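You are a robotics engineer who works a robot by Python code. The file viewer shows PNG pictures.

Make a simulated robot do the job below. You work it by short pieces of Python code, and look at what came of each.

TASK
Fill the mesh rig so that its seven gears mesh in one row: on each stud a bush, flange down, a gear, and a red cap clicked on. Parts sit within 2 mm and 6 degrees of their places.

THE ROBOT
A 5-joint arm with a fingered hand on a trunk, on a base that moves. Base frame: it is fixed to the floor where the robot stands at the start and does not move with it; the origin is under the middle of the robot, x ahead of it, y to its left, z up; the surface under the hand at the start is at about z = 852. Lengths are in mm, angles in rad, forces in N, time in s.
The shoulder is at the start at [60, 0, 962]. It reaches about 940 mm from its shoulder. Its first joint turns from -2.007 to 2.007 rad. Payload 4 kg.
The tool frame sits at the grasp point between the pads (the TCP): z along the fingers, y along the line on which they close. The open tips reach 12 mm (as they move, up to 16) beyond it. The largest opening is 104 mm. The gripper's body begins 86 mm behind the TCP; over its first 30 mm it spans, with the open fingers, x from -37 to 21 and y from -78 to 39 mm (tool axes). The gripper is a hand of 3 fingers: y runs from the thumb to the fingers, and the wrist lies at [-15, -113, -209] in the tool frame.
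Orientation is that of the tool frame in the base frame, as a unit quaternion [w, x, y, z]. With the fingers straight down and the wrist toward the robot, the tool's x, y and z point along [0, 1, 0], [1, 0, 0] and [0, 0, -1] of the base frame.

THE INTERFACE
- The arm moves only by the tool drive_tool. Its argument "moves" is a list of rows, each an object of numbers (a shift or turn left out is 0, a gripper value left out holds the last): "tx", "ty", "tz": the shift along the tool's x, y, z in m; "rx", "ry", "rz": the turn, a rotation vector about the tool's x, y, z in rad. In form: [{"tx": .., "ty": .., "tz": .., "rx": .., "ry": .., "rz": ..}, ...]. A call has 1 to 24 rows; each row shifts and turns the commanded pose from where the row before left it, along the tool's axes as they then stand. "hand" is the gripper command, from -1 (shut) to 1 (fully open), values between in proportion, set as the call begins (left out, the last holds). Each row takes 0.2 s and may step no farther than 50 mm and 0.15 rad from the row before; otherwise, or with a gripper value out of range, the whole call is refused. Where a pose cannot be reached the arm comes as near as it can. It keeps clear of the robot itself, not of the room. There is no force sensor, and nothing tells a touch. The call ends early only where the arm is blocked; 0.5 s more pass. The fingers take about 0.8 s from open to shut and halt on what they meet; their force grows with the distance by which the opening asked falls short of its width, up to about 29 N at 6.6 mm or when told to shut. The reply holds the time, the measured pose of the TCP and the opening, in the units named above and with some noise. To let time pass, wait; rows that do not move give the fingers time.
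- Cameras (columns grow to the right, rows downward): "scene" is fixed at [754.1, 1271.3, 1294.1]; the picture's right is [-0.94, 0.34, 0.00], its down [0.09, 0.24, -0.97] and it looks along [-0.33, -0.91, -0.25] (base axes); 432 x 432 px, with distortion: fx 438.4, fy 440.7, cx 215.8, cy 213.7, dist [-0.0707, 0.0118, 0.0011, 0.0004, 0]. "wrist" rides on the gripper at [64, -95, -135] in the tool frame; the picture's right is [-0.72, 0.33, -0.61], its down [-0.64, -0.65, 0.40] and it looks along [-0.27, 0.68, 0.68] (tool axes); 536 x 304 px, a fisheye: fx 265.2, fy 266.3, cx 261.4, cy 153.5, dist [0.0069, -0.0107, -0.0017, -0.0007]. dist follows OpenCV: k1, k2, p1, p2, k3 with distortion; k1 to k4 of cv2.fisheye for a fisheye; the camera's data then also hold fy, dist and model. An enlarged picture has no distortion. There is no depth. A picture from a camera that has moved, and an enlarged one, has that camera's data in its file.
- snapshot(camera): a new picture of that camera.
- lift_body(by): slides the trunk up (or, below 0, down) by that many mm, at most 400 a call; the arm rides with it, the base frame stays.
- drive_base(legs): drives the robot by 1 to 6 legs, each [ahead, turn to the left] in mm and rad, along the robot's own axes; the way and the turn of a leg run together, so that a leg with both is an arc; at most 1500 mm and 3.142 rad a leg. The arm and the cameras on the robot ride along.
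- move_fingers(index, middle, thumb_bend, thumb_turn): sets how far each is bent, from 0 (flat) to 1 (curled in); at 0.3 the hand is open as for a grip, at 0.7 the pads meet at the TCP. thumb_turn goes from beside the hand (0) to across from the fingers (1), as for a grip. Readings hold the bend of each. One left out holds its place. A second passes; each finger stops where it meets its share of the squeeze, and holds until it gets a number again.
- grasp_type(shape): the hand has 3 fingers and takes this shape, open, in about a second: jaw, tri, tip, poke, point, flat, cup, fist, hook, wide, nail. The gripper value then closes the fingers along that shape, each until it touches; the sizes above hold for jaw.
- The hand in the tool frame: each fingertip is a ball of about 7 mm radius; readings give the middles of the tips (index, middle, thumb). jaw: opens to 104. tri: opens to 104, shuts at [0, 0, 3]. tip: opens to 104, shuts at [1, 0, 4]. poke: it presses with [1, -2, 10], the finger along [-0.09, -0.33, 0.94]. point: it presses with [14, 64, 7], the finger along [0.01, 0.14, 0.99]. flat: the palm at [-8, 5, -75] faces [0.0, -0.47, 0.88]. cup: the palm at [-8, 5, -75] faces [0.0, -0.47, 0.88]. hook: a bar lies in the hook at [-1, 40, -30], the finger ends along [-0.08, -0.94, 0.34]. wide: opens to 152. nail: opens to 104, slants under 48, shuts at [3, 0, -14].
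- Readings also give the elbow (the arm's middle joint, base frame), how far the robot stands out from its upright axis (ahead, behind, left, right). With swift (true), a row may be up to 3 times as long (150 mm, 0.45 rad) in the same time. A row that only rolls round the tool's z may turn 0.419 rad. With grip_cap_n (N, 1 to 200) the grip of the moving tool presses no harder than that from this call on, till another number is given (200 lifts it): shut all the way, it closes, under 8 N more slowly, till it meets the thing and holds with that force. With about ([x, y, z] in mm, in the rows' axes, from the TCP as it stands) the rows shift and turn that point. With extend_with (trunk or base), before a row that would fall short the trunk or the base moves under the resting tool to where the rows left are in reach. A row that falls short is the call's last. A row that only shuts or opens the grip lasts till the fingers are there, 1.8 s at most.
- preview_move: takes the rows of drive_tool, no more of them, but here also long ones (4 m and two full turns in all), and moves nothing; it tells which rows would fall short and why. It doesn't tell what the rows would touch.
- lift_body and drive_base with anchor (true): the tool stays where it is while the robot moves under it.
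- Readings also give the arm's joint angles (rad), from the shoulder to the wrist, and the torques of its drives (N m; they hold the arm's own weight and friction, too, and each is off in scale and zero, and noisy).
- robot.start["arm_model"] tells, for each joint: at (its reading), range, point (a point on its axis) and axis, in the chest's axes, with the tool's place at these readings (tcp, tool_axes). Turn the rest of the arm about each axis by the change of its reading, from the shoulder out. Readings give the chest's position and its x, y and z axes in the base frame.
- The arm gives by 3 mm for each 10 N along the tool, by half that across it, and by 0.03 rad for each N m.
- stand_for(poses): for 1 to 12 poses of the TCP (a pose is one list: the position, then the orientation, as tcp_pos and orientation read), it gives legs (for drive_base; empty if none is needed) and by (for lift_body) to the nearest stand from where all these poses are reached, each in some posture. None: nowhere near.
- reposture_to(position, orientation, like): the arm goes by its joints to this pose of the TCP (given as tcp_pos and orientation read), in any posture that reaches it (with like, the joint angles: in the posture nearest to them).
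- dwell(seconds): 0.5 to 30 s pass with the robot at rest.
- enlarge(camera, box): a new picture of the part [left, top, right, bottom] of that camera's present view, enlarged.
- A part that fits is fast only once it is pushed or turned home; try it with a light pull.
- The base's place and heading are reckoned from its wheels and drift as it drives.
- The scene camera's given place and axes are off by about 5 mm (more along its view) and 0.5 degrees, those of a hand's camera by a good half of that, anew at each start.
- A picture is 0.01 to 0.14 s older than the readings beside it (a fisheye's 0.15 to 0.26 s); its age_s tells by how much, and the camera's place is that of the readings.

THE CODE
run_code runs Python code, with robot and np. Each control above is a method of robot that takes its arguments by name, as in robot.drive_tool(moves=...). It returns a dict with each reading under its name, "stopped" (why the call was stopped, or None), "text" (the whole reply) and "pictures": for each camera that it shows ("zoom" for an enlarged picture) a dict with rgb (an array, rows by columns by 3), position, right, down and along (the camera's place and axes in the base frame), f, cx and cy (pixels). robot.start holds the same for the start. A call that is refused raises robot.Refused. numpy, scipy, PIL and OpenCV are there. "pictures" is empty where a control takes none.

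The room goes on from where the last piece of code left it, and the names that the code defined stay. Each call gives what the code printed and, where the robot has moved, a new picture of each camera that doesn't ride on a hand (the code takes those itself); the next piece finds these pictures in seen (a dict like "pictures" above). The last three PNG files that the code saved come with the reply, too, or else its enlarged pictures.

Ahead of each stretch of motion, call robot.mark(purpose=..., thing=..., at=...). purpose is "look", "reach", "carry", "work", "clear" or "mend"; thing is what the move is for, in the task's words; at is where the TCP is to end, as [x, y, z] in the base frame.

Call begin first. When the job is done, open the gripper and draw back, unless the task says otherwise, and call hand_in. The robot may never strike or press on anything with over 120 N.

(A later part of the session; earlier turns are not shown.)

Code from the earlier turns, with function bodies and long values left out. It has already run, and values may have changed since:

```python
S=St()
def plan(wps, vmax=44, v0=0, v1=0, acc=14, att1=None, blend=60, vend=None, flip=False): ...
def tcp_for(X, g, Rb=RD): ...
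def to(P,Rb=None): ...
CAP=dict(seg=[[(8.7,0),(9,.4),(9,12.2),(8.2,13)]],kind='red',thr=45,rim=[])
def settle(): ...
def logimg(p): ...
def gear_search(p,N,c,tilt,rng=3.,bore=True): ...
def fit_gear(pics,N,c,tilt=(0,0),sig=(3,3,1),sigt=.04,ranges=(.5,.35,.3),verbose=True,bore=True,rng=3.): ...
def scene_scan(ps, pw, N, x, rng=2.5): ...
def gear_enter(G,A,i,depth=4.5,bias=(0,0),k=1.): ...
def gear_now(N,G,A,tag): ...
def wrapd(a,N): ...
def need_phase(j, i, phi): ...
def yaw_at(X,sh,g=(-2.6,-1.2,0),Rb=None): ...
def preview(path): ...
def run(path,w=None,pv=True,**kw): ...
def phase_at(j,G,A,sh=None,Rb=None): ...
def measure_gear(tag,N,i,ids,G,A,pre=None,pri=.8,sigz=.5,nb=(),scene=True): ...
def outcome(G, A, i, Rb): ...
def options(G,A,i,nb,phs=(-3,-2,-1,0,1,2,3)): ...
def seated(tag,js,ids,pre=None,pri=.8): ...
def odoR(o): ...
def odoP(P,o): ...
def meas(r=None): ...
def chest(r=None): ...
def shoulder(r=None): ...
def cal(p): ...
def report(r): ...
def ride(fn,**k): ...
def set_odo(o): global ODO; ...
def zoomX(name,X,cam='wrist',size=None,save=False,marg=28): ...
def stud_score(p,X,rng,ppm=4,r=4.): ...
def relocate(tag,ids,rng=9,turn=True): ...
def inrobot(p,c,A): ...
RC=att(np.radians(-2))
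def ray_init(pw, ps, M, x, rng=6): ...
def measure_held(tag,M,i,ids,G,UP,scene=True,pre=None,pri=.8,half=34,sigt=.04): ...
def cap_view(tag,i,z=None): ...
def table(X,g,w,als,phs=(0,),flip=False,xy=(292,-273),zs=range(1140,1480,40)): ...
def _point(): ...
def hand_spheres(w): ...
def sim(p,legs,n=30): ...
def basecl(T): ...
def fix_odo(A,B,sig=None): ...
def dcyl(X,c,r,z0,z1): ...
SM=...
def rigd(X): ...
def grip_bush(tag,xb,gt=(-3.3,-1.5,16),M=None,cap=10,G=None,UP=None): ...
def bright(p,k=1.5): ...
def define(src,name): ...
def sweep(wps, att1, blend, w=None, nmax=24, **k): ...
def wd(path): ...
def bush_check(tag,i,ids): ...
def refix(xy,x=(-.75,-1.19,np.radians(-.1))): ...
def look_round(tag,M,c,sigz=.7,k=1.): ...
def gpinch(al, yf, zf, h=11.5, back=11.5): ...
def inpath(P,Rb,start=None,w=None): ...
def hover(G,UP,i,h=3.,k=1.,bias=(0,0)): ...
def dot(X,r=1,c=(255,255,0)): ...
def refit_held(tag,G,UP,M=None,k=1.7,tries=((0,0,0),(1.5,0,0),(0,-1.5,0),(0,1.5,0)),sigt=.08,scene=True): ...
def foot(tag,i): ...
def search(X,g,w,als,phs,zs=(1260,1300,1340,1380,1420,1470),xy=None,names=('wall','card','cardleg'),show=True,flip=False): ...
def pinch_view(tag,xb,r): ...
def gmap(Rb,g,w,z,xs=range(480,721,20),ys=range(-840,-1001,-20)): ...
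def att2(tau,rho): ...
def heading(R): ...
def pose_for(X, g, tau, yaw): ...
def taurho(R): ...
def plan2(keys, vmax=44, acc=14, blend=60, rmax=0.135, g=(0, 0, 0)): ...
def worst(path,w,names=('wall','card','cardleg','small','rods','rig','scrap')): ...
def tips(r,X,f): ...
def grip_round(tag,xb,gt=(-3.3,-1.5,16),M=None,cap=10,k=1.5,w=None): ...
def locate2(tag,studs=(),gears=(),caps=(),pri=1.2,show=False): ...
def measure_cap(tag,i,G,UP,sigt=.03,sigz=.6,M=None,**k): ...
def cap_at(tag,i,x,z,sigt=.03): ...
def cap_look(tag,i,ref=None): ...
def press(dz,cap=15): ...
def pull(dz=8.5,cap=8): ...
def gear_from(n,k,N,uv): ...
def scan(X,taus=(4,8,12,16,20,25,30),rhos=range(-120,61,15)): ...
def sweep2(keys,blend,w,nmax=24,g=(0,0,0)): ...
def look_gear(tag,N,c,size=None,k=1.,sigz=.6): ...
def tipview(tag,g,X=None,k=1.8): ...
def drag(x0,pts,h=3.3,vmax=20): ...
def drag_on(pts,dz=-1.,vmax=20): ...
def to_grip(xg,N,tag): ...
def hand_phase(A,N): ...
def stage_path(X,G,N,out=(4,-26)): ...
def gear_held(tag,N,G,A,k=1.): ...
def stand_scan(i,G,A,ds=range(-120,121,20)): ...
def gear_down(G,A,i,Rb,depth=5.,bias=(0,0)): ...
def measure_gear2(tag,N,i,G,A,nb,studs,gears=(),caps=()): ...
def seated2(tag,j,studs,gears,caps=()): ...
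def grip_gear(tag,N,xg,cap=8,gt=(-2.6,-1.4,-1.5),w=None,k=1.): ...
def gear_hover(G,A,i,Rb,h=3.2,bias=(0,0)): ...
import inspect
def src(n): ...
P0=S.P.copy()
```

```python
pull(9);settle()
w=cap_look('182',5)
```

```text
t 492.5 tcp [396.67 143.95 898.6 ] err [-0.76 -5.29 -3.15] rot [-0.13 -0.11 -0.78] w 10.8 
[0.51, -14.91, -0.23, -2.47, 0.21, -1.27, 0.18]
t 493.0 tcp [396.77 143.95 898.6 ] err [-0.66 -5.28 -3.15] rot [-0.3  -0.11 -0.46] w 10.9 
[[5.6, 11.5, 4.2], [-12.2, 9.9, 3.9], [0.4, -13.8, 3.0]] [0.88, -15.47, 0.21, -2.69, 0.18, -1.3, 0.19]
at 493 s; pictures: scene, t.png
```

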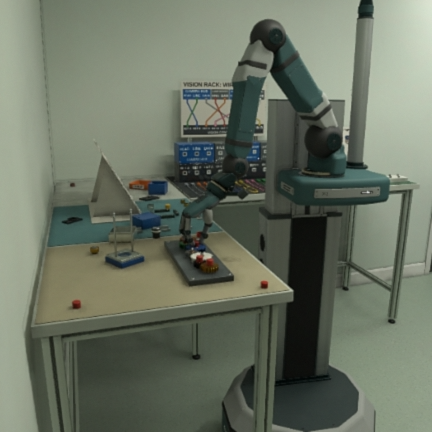

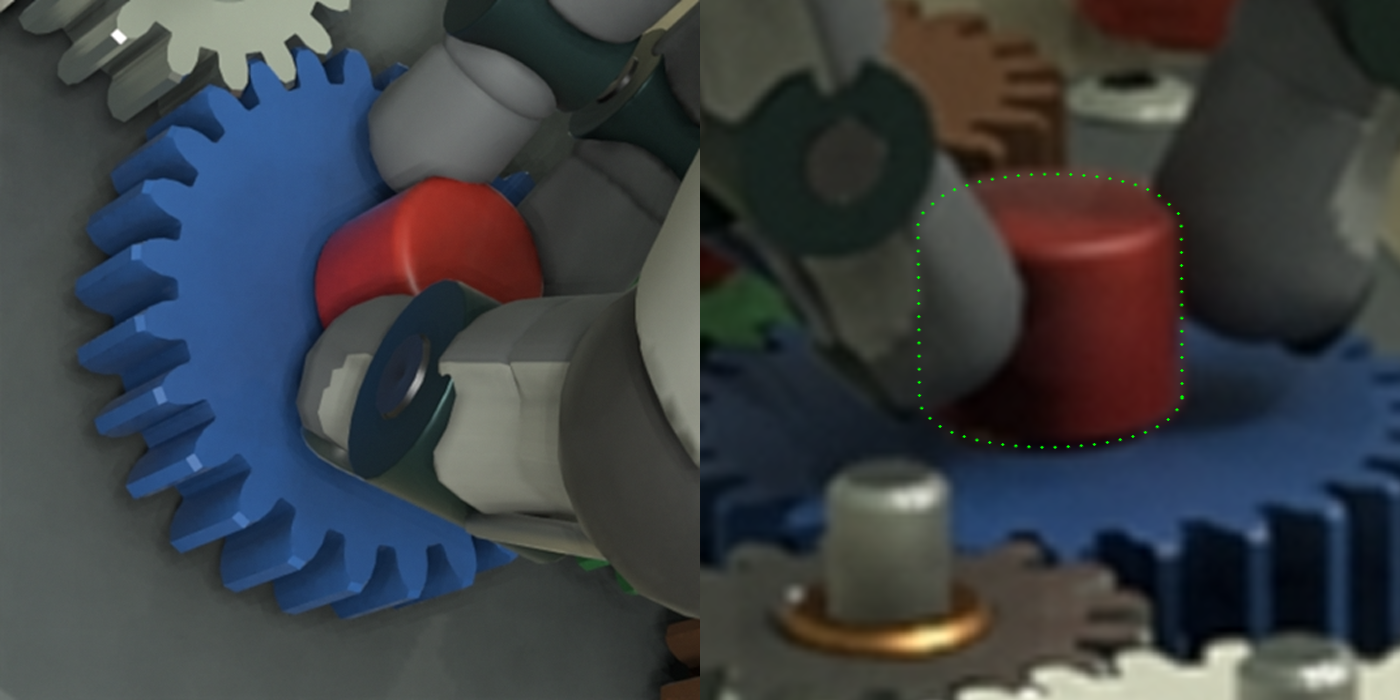

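```python
X=np.array([736.5,348,852.6]);Ph=tcp_for(X+[0,0,26],(-2.1,-1.6,11.2),RC)-np.array([1,-6,-2.5]);d=Ph-S.P;d[2]=0;d/=np.linalg.norm(d)
path=plan([S.P+[0,0,46],Ph-10*d+[0,0,50],Ph],att1=RC,blend=[32,45],vmax=48,acc=15)
ok=preview(path+to(Ph+[4,2,-28],RC));print(ok,wd(to(Ph+[4,2,-28],RC)))
if ok: xc=next_cap('183',5,'cap5')
```

```text
True 674
t 494.3 tcp [398.1  143.09 900.6 ] err [ 0.67 -6.14 -1.15] rot [-0.3  -0.11 -0.46] w 33.7 
13 294 {'wall': 42, 'rig': 40}
t 497.4 tcp [736.95 350.02 890.9 ] err [ 0.84 -6.33 -1.45] rot [-0.09  0.03 -0.23] w 34.0 
t 497.9 tcp [736.95 349.82 891.  ] err [ 0.85 -6.53 -1.35] rot [-0.09  0.03 -0.23] w 34.0 
fit [735.05 349.72 853.17] tilt [ 0.01 -0.02] n [162] sd [0.25 0.08 0.36 0.11 0.11] cam [ 0. -0. -0.] cost 12.7
rel [ 0.54 -3.96 36.14]
at 498 s; pictures: scene, t.png
```

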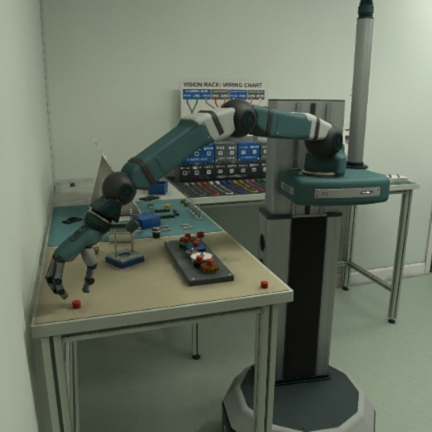

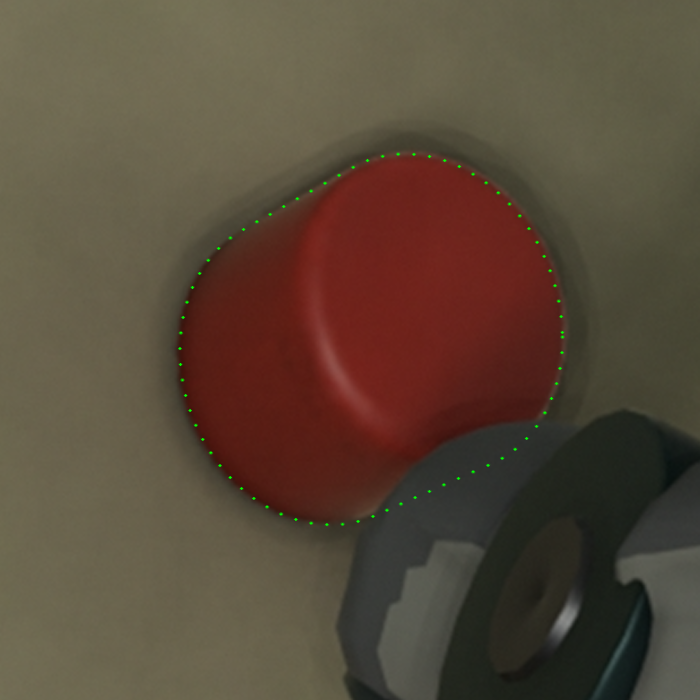

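```python
G,UP=grip_round('184',xc,gt=(-1.6,-2.2,11.2),M=CAP,k=1)
```

```text
[ -1.37   1.75 -25.  ]
t 499.1 tcp [735.07 349.06 865.7 ] err [ 0.35 -9.04 -1.65] rot [-0.06 -0.13 -0.45] w 34.0 
t 500.6 tcp [734.97 349.16 865.8 ] err [ 0.24 -8.94 -1.55] rot [-0.15 -0.06 -0.54] w 10.7 
[0.66, 0.69, 0.64, 1.0] [[5.7, 12.1, 4.5], [-10.2, 7.8, 2.9], [0.5, -16.2, 3.5]]
fit [732.82 348.57 854.95] tilt [ 0.45 -4.08] n [129] sd [0.48 0.14 0.4  1.14 2.12] cam [ 0. -0. -0.] cost 11.3
in hand [ 0.98 -4.33 10.36] [ 0.01 -0.03 -1.  ]
at 501 s; pictures: scene, t.png
```

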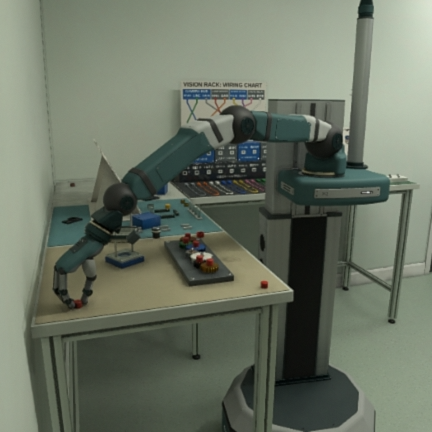

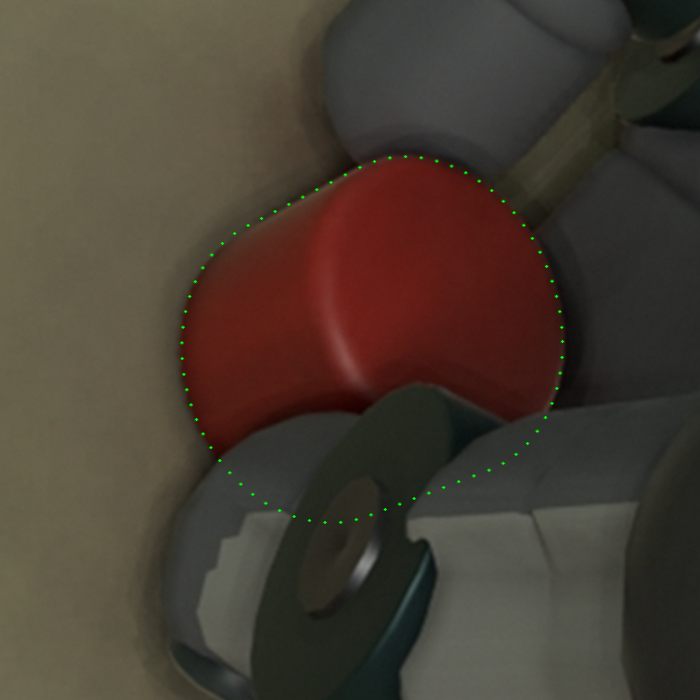

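```python
x,G,UP=carry_cap('185',4,G=(-1.5,-2.,13.),studs=[3],gears=[2,3],caps=[1,2])
```

```text
12 319 {'wall': 67, 'rig': 21}
t 503.5 tcp [419.99 176.48 916.8 ] err [-0.56 -6.09 -0.26] rot [-0.45 -0.22 -0.45] w 9.2 
t 504.3 tcp [420.19 176.58 916.8 ] err [-0.36 -5.98 -0.26] rot [-0.45 -0.22 -0.45] w 9.5 
[[4.0, 12.8, 3.5], [-10.8, 5.8, 3.0], [0.3, -14.4, 2.3]]
gear [424.24 256.14 884.2 ] tilt [-0.    0.01] phase 17.67 score 0.46 n [83] of 174 grow 0.05 sd [0.03 0.04 0.01 0.06 0.06 0.13] cost 9.4
gear [405.79 217.92 884.2 ] tilt [ 0.01 -0.04] phase 2.54 score 0.95 n [288] of 300 grow 0.11 sd [0.02 0.02 0.01 0.05 0.05 0.03] cost 17.8
 camera shift [-0.47 -0.88  0.18] [('gear', 2, 0.55), ('gear', 3, 0.75), ('cap', 1, 0.06), ('cap', 2, 0.29)]
scene says higher by -2.45 | in hand [-1.78  0.11 14.95] [ 0.01  0.03 -1.  ] offset [ 2.45 -1.51  8.1 ]
at 504 s; pictures: scene, t.png
```

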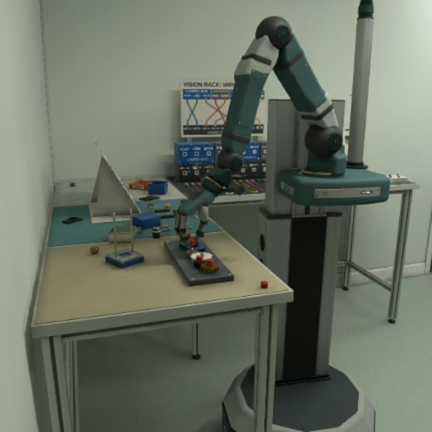

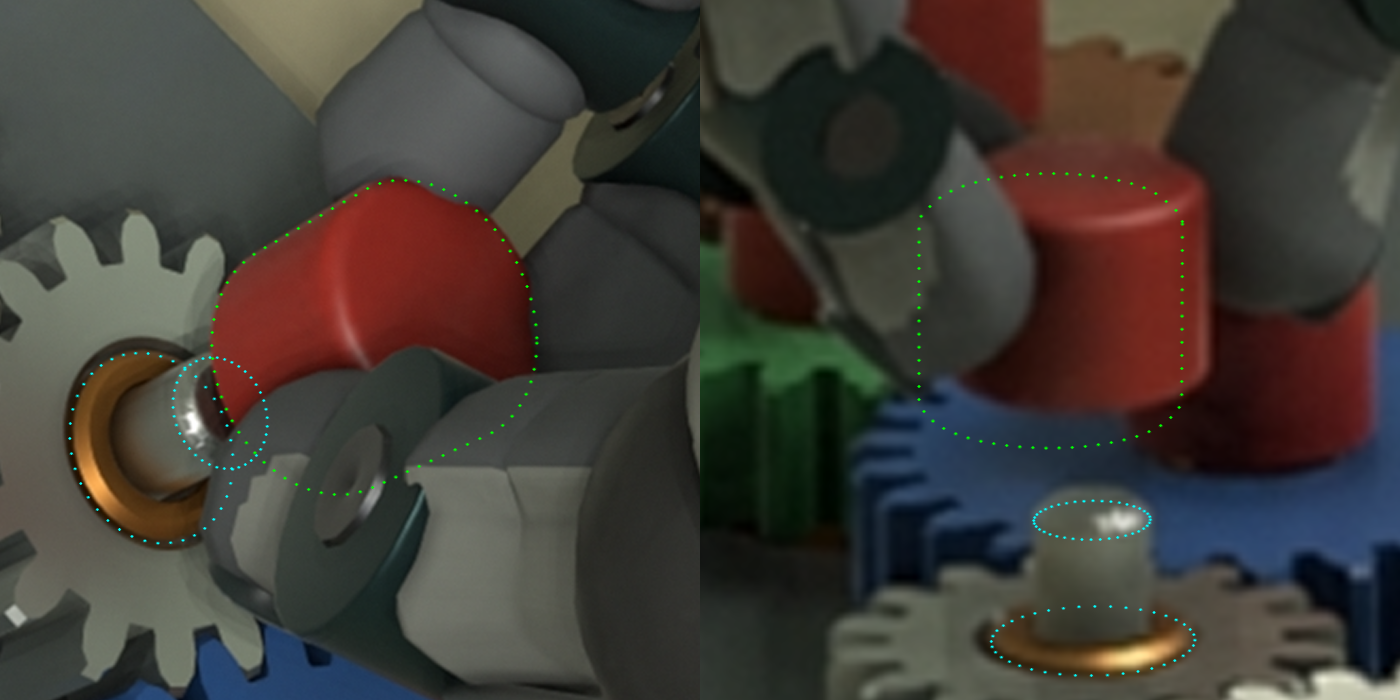

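```python
define('''
def cap_adj(tag,i,x,dz):
    pw,ps=Z['w'+tag+'b'],Z['s'+tag];v=x[:3]-cal(pw)['position'];v/=v[2];x2=x.copy();x2[:3]+=v*dz
    g,u=inhand(x2,pw);print('in hand',g,u,'offset',x2[:3]-SS[i-1])
    Image.fromarray(np.hstack([draw_part(p,CAP2,x2,half=24,out=700,extra=[(SS[i-1],4),(np.r_[SS[i-1,:2],BT-.8],7)]) for p in(pw,ps)])).save('t.png');return x2,g,u
''','cap_adj')
x,G,UP=cap_adj('185',4,x,2.5)
```

```text
in hand [-0.67 -1.59 12.38] [ 0.01  0.03 -1.  ] offset [ 0.57 -0.54 10.6 ]
at 504 s; pictures: t.png
```

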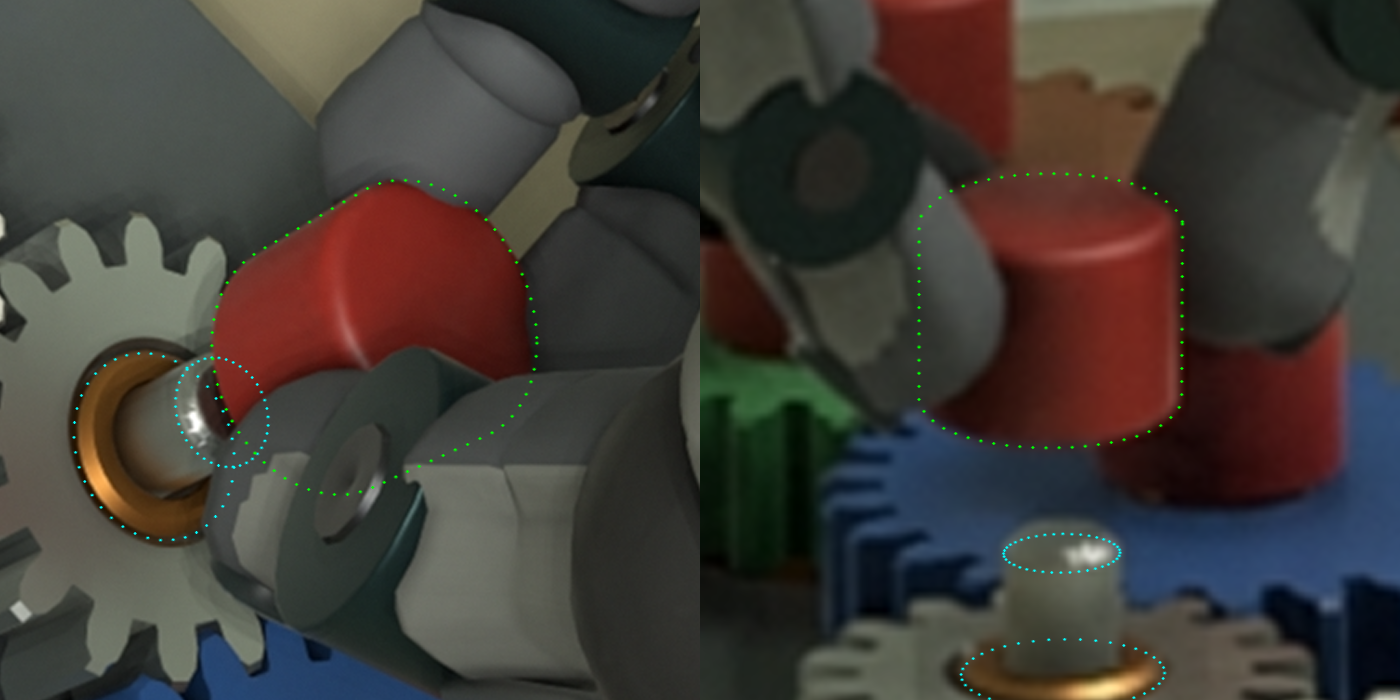

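```python
P0=S.P.copy();run([to(P0+[-.5*min(1,(k+1)/2),.45*min(1,(k+1)/2),-d])[0] for k,d in enumerate((2.5,6,8.4,10.3,12.1,13.4))]);settle()
w=cap_look('186',4)
```

```text
t 505.7 tcp [420.18 176.78 902.9 ] err [ 0.13 -6.23 -0.76] rot [-0.37 -0.13 -0.45] w 10.1 
t 506.2 tcp [420.08 176.68 903.  ] err [ 0.03 -6.33 -0.66] rot [-0.37 -0.13 -0.45] w 10.1 
[[4.0, 12.8, 3.5], [-9.8, 5.9, 2.6], [0.3, -14.4, 2.3]] [0.28, -14.29, 0.18, -1.83, 0.19, -0.62, 0.12]
at 506 s; pictures: scene, t.png
```

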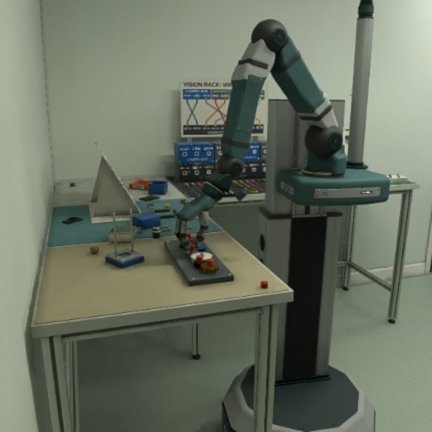

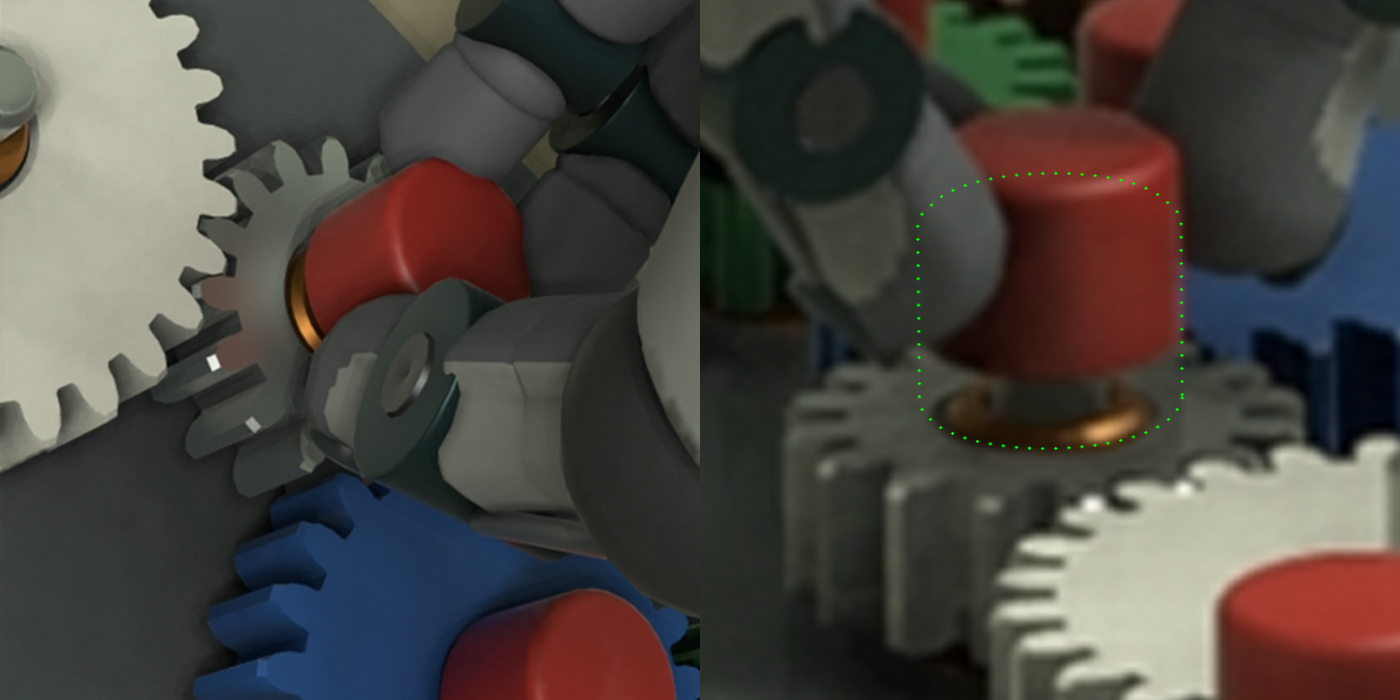

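```python
robot.mark(purpose='work',thing='red cap',at=[float(v) for v in S.P-[0,0,4.6]])
press(11.6);settle()
w=cap_look('187',4)
```

```text
t 507.5 tcp [419.77 177.17 896.3 ] err [-0.28 -5.84  4.24] rot [-0.12 -0.36 -0.35] w 8.4 
[1.7, -9.38, -0.14, 0.43, 0.15, 0.53, 0.02] [[6.6, 12.7, 3.8], [-11.0, 5.6, 2.8], [-1.0, -13.5, 1.4]]
t 508.0 tcp [419.67 177.17 896.2 ] err [-0.38 -5.85  4.14] rot [-0.12 -0.36 -0.35] w 8.4 
[[6.6, 12.7, 3.8], [-11.0, 5.6, 2.8], [-1.0, -13.5, 1.4]] [1.56, -9.37, -0.06, 0.6, 0.15, 0.56, -0.03]
at 508 s; pictures: scene, t.png
```

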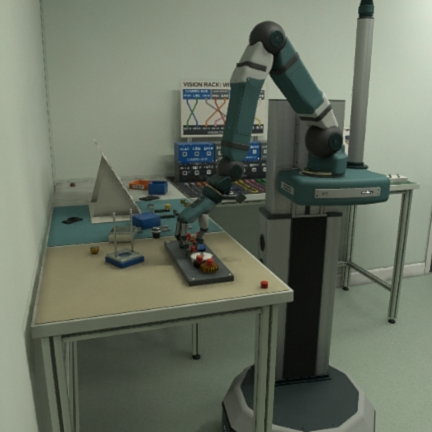

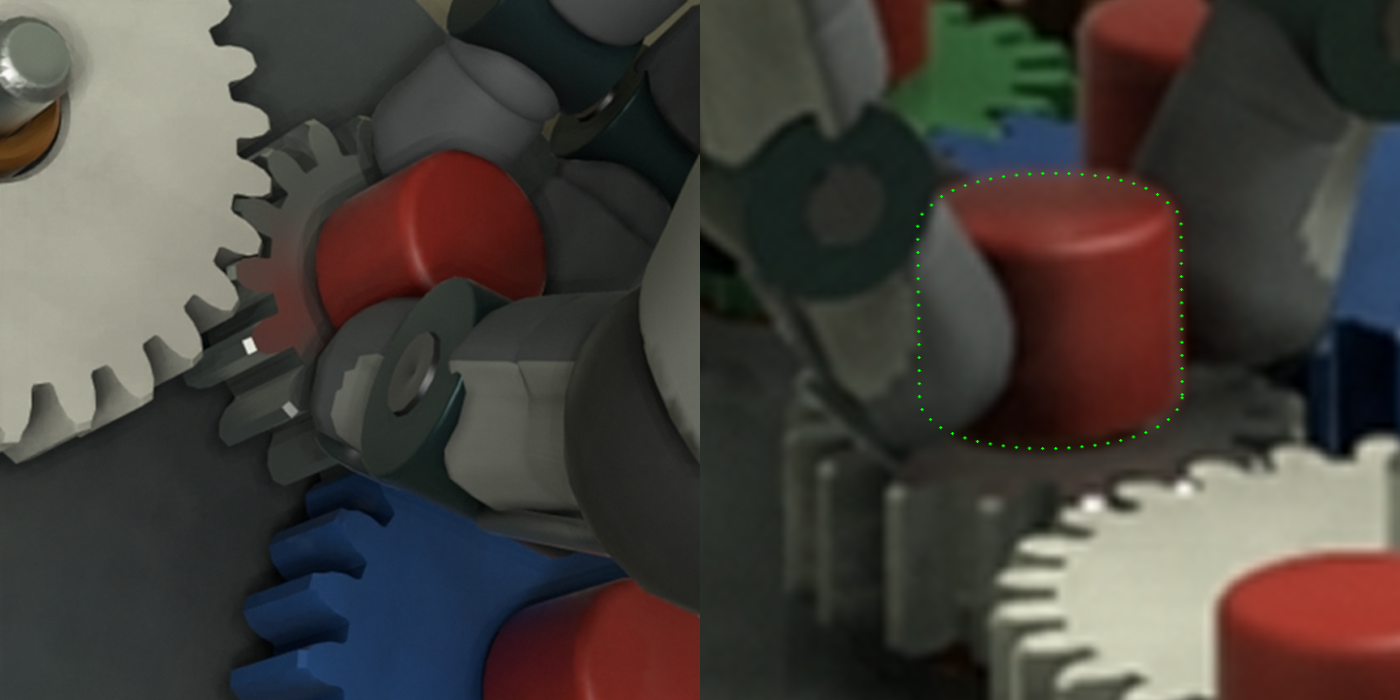

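```python
pull(9.5);settle()
w=cap_look('188',4)
```

```text
t 509.1 tcp [419.28 176.75 898.3 ] err [-0.77 -6.26 -3.26] rot [-0.39  0.03 -0.25] w 7.2 
[1.61, -15.32, 0.28, -2.31, 0.22, -0.9, 0.09]
t 509.6 tcp [419.39 176.36 898.6 ] err [-0.66 -6.66 -2.96] rot [-0.37 -0.13 -0.49] w 7.7 
[[7.2, 12.3, 3.1], [-11.3, 6.8, 4.4], [2.1, -14.4, 2.6]] [1.14, -15.69, -0.4, -2.42, 0.15, -1.02, 0.12]
at 510 s; pictures: scene, t.png
```

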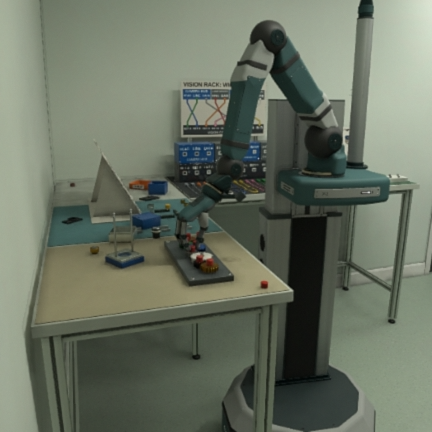

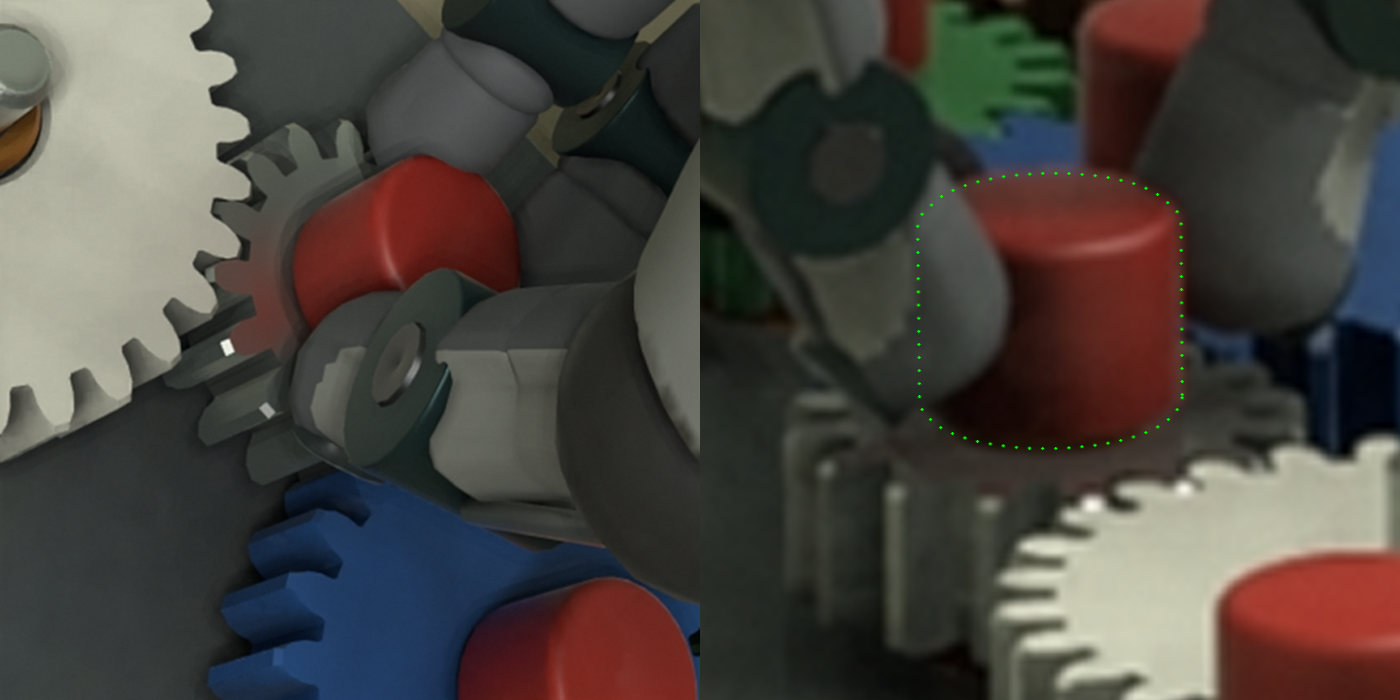

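```python
X=np.array([303,388,852.6]);Ph=tcp_for(X+[0,0,26],(-2.1,-1.6,11.2),RC)-np.array([1,-6,-2.5]);d=Ph-S.P;d[2]=0;d/=np.linalg.norm(d)
via=[[388,300,947]]
path=plan([S.P+[0,0,46],*via,Ph-10*d+[0,0,50],Ph],att1=RC,blend=[32,70,45],vmax=48,acc=15)
ok=preview(path+to(Ph+[-4,-2,-28],RC));print(ok,wd(path))
if ok: xc=next_cap('189',4,'cap2',via=via)
```

```text
True 294
t 510.8 tcp [421.18 176.71 900.  ] err [ 1.13 -6.3  -1.56] rot [-0.37 -0.13 -0.49] w 33.3 
10 294 {'rig': 36}
t 513.2 tcp [303.62 390.23 889.5 ] err [ 1.95 -6.17 -2.85] rot [-0.43  0.06 -0.48] w 33.4 
t 513.7 tcp [303.31 390.42 889.7 ] err [ 1.65 -5.98 -2.65] rot [-0.28  0.11 -0.48] w 33.4 
fit [304.42 389.13 854.07] tilt [ 0.01 -0.01] n [164] sd [0.28 0.05 0.39 0.11 0.11] cam [-0. -0. -0.] cost 16.0
rel [-1.92 -0.63 35.65]
at 514 s; pictures: scene, t.png
```

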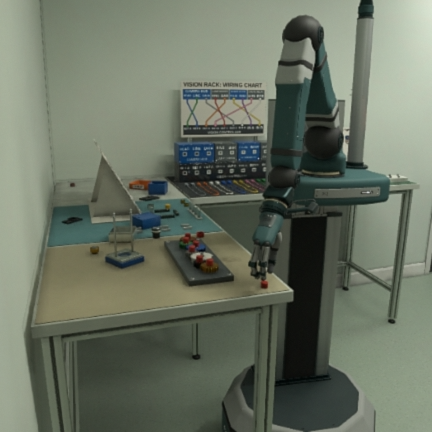

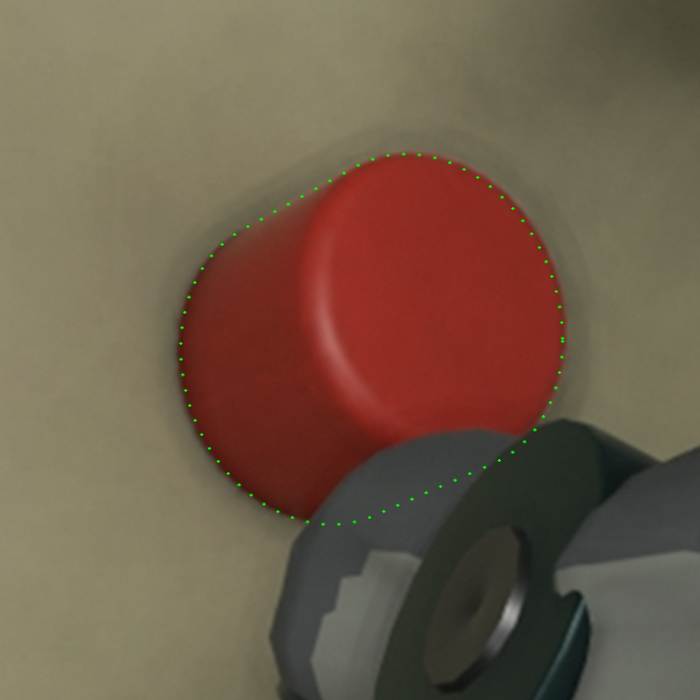

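```python
G,UP=grip_round('190',xc,gt=(-2.1,-1.6,11.0),M=CAP,k=1)
```

```text
[  1.29   1.14 -24.61]
t 515.0 tcp [304.37 391.75 864.9 ] err [ 1.42 -5.79 -2.84] rot [-0.28  0.11 -0.48] w 33.4 
t 516.5 tcp [304.38 391.65 865.1 ] err [ 1.42 -5.89 -2.64] rot [-0.28  0.11 -0.48] w 12.8 
[0.67, 0.68, 0.64, 1.0] [[6.1, 11.5, 3.3], [-11.0, 9.8, 4.2], [0.7, -14.1, 3.9]]
fit [303.13 389.82 855.02] tilt [ 0.68 -2.31] n [121] sd [0.55 0.16 0.48 0.81 2.03] cam [ 0.  0. -0.] cost 9.1
in hand [-1.25 -4.61  9.77] [ 0.01 -0.01 -1.  ]
at 517 s; pictures: scene, t.png
```

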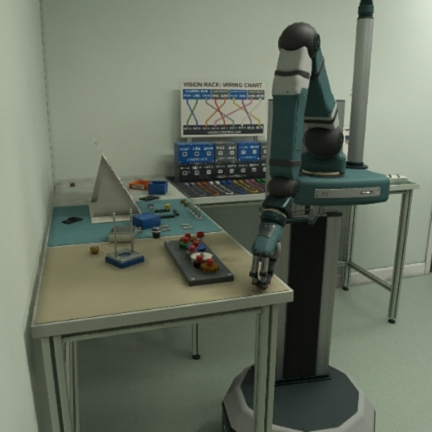

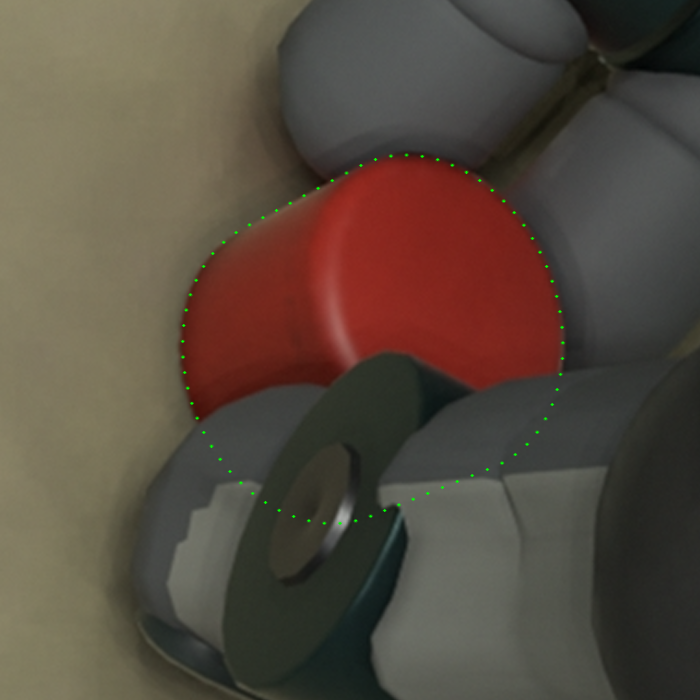

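```python
x,G,UP=carry_cap('191',3,via=[[372,320,940]],G=(-2.7,-1.9,12.5),studs=[],gears=[1,2],caps=[1,2])
```

```text
9 297 {'rig': 11}
t 518.8 tcp [404.45 220.02 916.4 ] err [-0.75 -5.33 -0.16] rot [-0.25  0.1  -0.53] w 11.2 
t 519.6 tcp [404.57 219.63 916.6 ] err [-0.63 -5.73  0.04] rot [-0.42  0.08 -0.38] w 11.2 
[[4.9, 11.7, 3.6], [-11.0, 9.8, 4.2], [0.3, -13.7, 3.7]]
gear [408.43 286.84 884.2 ] tilt [-0. -0.] phase 12.81 score 0.76 n [192] of 237 grow 0.07 sd [0.02 0.02 0.01 0.05 0.05 0.05] cost 12.9
gear [424.7  256.15 884.2 ] tilt [-0.  0.] phase 17.59 score 0.54 n [93] of 174 grow 0.05 sd [0.03 0.04 0.01 0.06 0.06 0.13] cost 12.2
 camera shift [-0.93 -1.03  0.23] [('gear', 1, 0.47), ('gear', 2, 0.51), ('cap', 1, 0.11), ('cap', 2, 0.28)]
scene says higher by 0.5 | in hand [-2.26 -2.23 11.93] [-0.    0.02 -1.  ] offset [-0.47 -2.03  9.69]
at 520 s; pictures: scene, t.png
```

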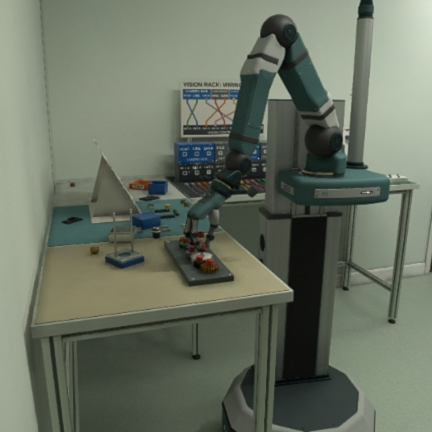

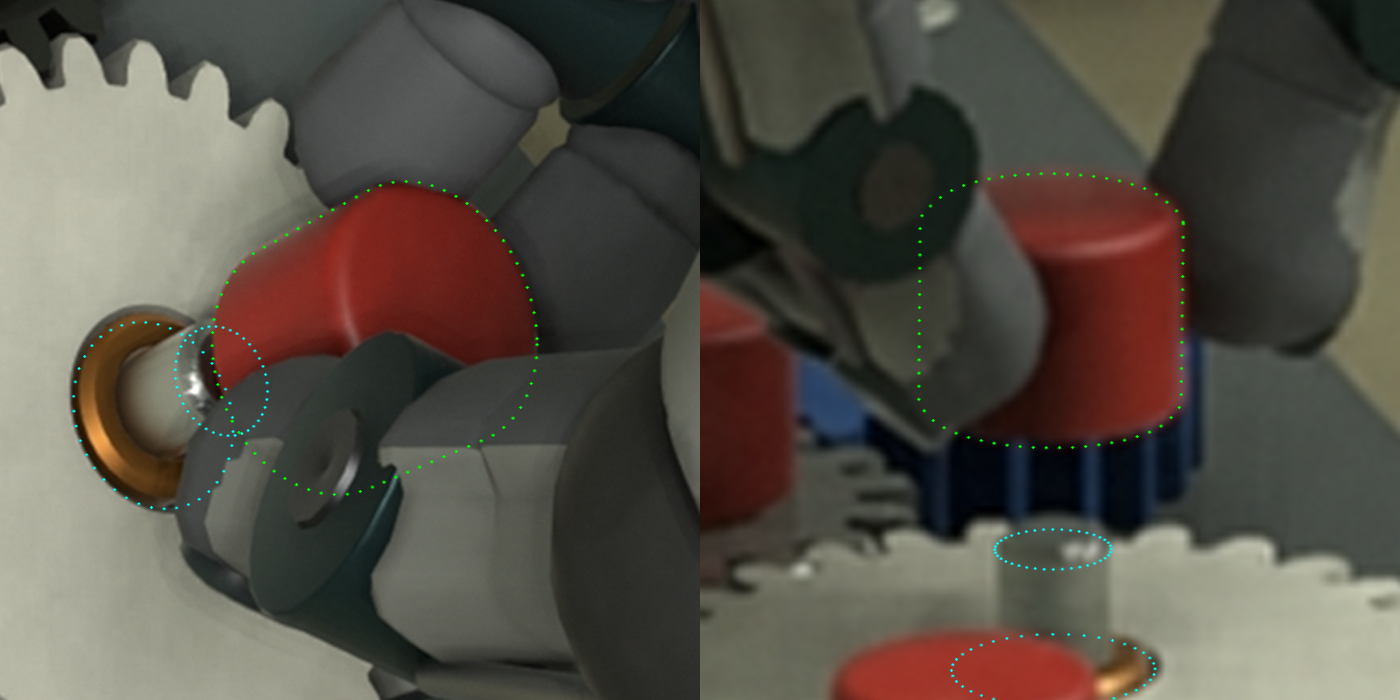

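```python
hover(G,UP,3,h=2.3,k=0,bias=(.1,0))
x,G,UP=cap_fix('192',3,G,UP,studs=[],gears=[1,2],caps=[1,2])
```

```text
t 520.5 tcp [406.21 221.48 908.5 ] err [ 0.45 -5.92 -1.86] rot [-0.17  0.03 -0.48] w 11.2 
t 521.0 tcp [406.11 221.37 908.4 ] err [ 0.35 -6.02 -1.96] rot [-0.17  0.03 -0.48] w 11.2 
gear [408.17 286.59 884.2 ] tilt [-0.   -0.01] phase 12.81 score 0.73 n [186] of 237 grow 0.1 sd [0.02 0.02 0.01 0.05 0.05 0.05] cost 11.3
gear [424.6  255.69 884.2 ] tilt [-0.  0.] phase 17.6 score 0.55 n [94] of 174 grow 0.06 sd [0.03 0.04 0.01 0.06 0.06 0.13] cost 11.5
 camera shift [-0.58 -0.67  0.11] [('gear', 1, 0.44), ('gear', 2, 0.57), ('cap', 1, 0.07), ('cap', 2, 0.21)]
scene says higher by -1.05 | in hand [-2.68 -1.65 12.8 ] [-0.    0.02 -1.  ] offset [0.86 0.15 3.59]
at 521 s; pictures: scene, t.png
```

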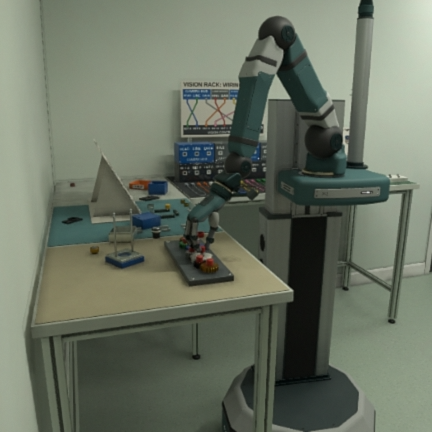

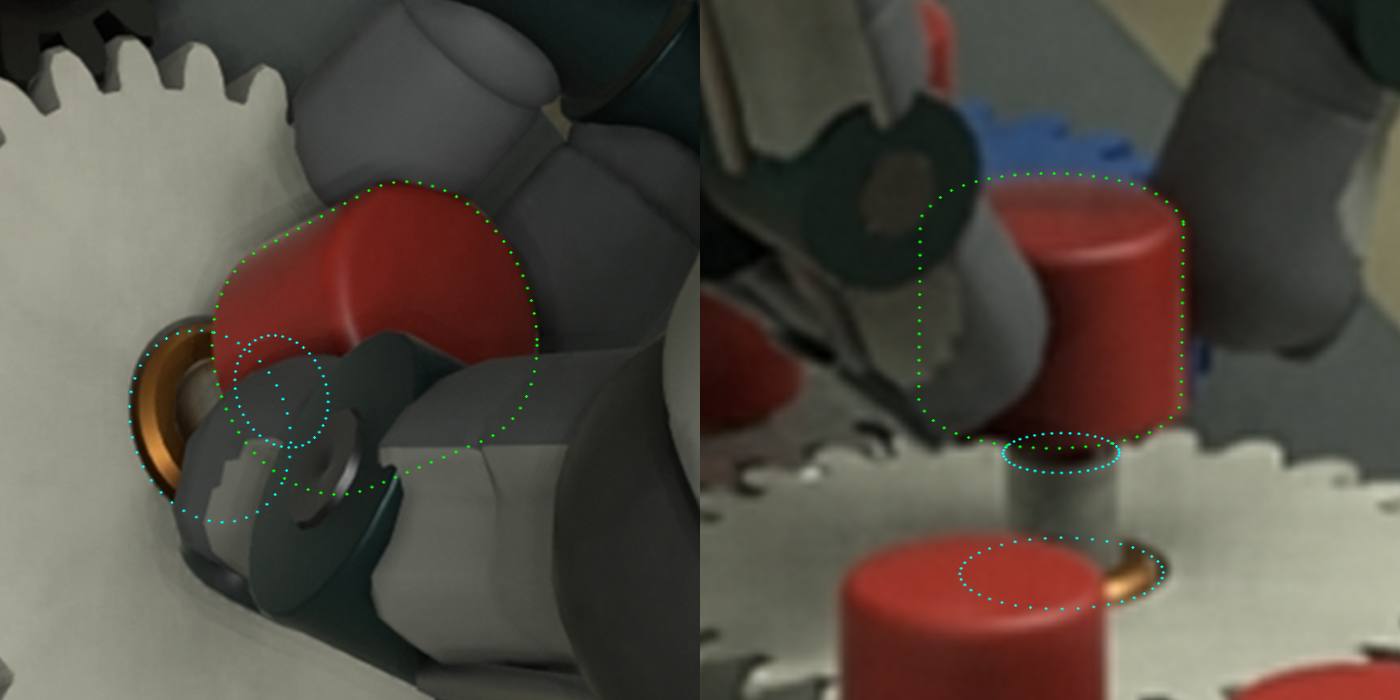

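```python
P0=S.P.copy();run([to(P0+[-.1,0,-d])[0] for k,d in enumerate((1.1,3.,5.,6.4))],pv=False);settle()
w=cap_look('193',3)
```

```text
t 522.0 tcp [405.99 222.17 902.6 ] err [ 0.33 -5.22 -1.36] rot [-0.17  0.03 -0.47] w 11.0 
t 522.5 tcp [405.99 222.27 902.4 ] err [ 0.33 -5.12 -1.56] rot [-0.17  0.03 -0.47] w 12.8 
[[6.7, 12.1, 2.6], [-11.0, 9.8, 4.2], [-1.5, -15.8, 2.0]] [0.43, -14.27, 0.08, -2.02, 0.15, -0.73, 0.15]
at 523 s; pictures: scene, t.png
```

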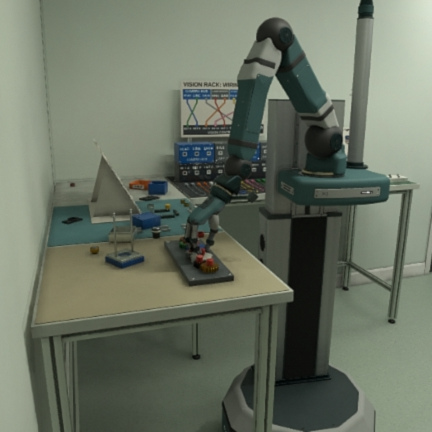

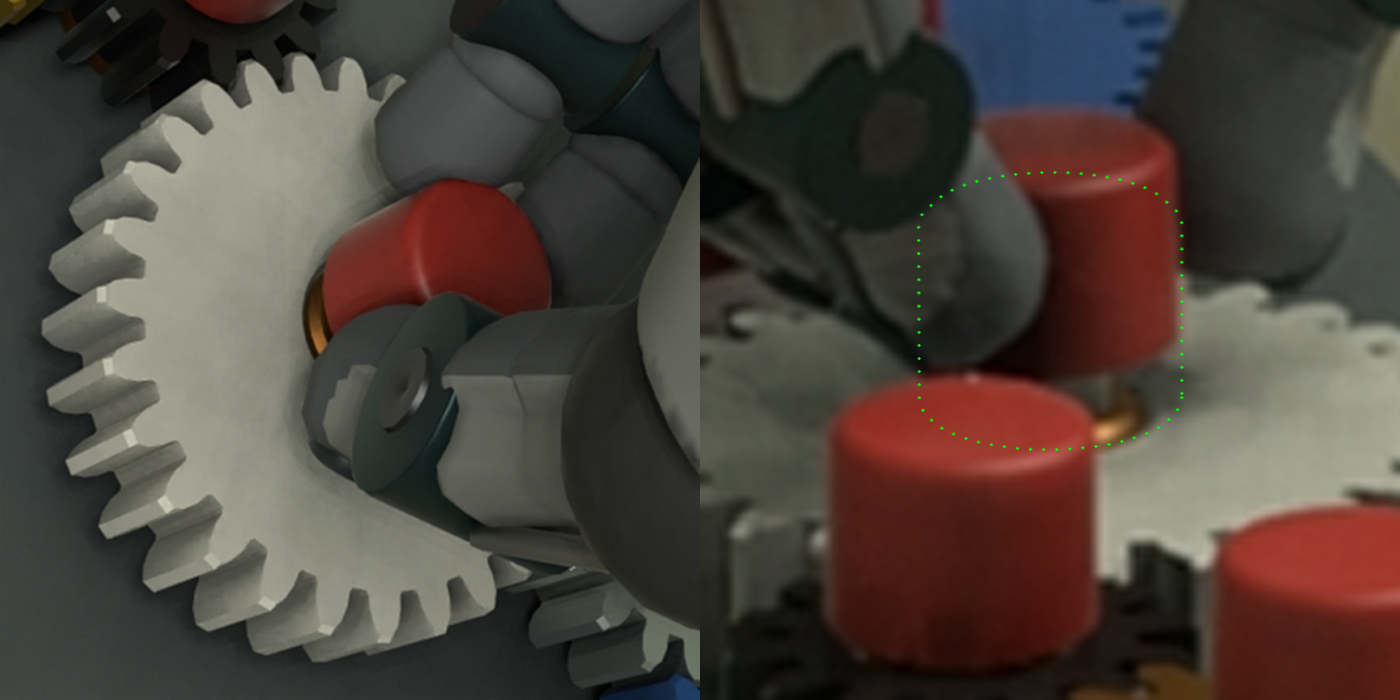

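```python
robot.mark(purpose='work',thing='red cap',at=[float(v) for v in S.P-[0,0,4.6]])
press(11.4);settle()
w=cap_look('194',3)
```

```text
t 523.7 tcp [405.7  221.96 895.2 ] err [ 0.03 -5.43  2.64] rot [-0.15 -0.13 -0.66] w 11.8 
[0.92, -8.37, 0.09, 0.2, 0.19, 0.44, 0.05] [[5.9, 11.0, 2.8], [-10.4, 8.3, 3.2], [-0.4, -14.3, 1.3]]
t 524.4 tcp [405.69 222.06 895.1 ] err [ 0.03 -5.33  2.54] rot [-0.15 -0.13 -0.66] w 11.8 
[[5.9, 11.0, 2.8], [-10.4, 8.3, 3.2], [-0.4, -14.3, 1.3]] [0.63, -9.21, 0.06, 0.16, 0.14, 0.42, 0.02]
at 525 s; pictures: scene, t.png
```

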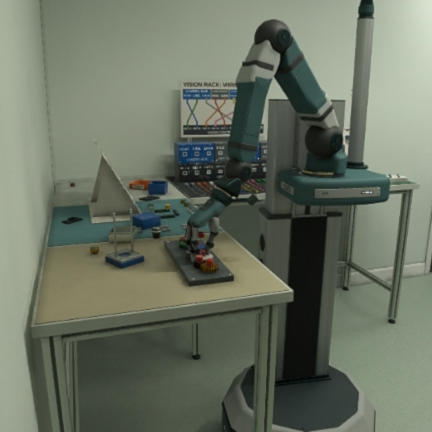

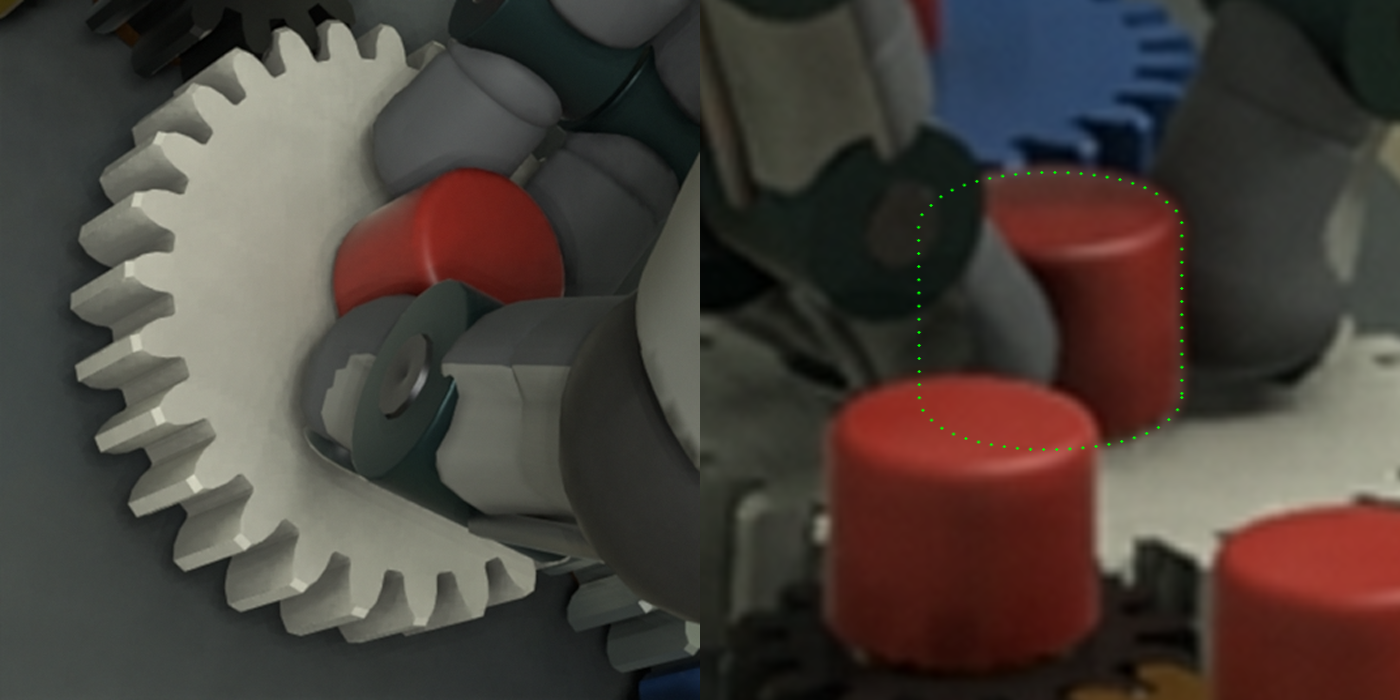

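```python
pull(9.5);settle()
w=cap_look('195',3)
```

```text
t 525.7 tcp [403.85 220.1  899.1 ] err [-1.81 -7.29 -2.96] rot [-0.17  0.03 -0.57] w 9.2 
[0.3, -15.83, 0.07, -2.91, 0.18, -1.19, 0.2]
t 526.2 tcp [403.95 220.31 899.  ] err [-1.72 -7.08 -3.06] rot [-0.17  0.03 -0.57] w 9.7 
[[6.8, 12.3, 4.8], [-10.6, 9.3, 4.7], [0.6, -14.9, 2.8]] [0.17, -16.04, -0.18, -3.05, 0.18, -1.39, 0.14]
at 526 s; pictures: scene, t.png
```

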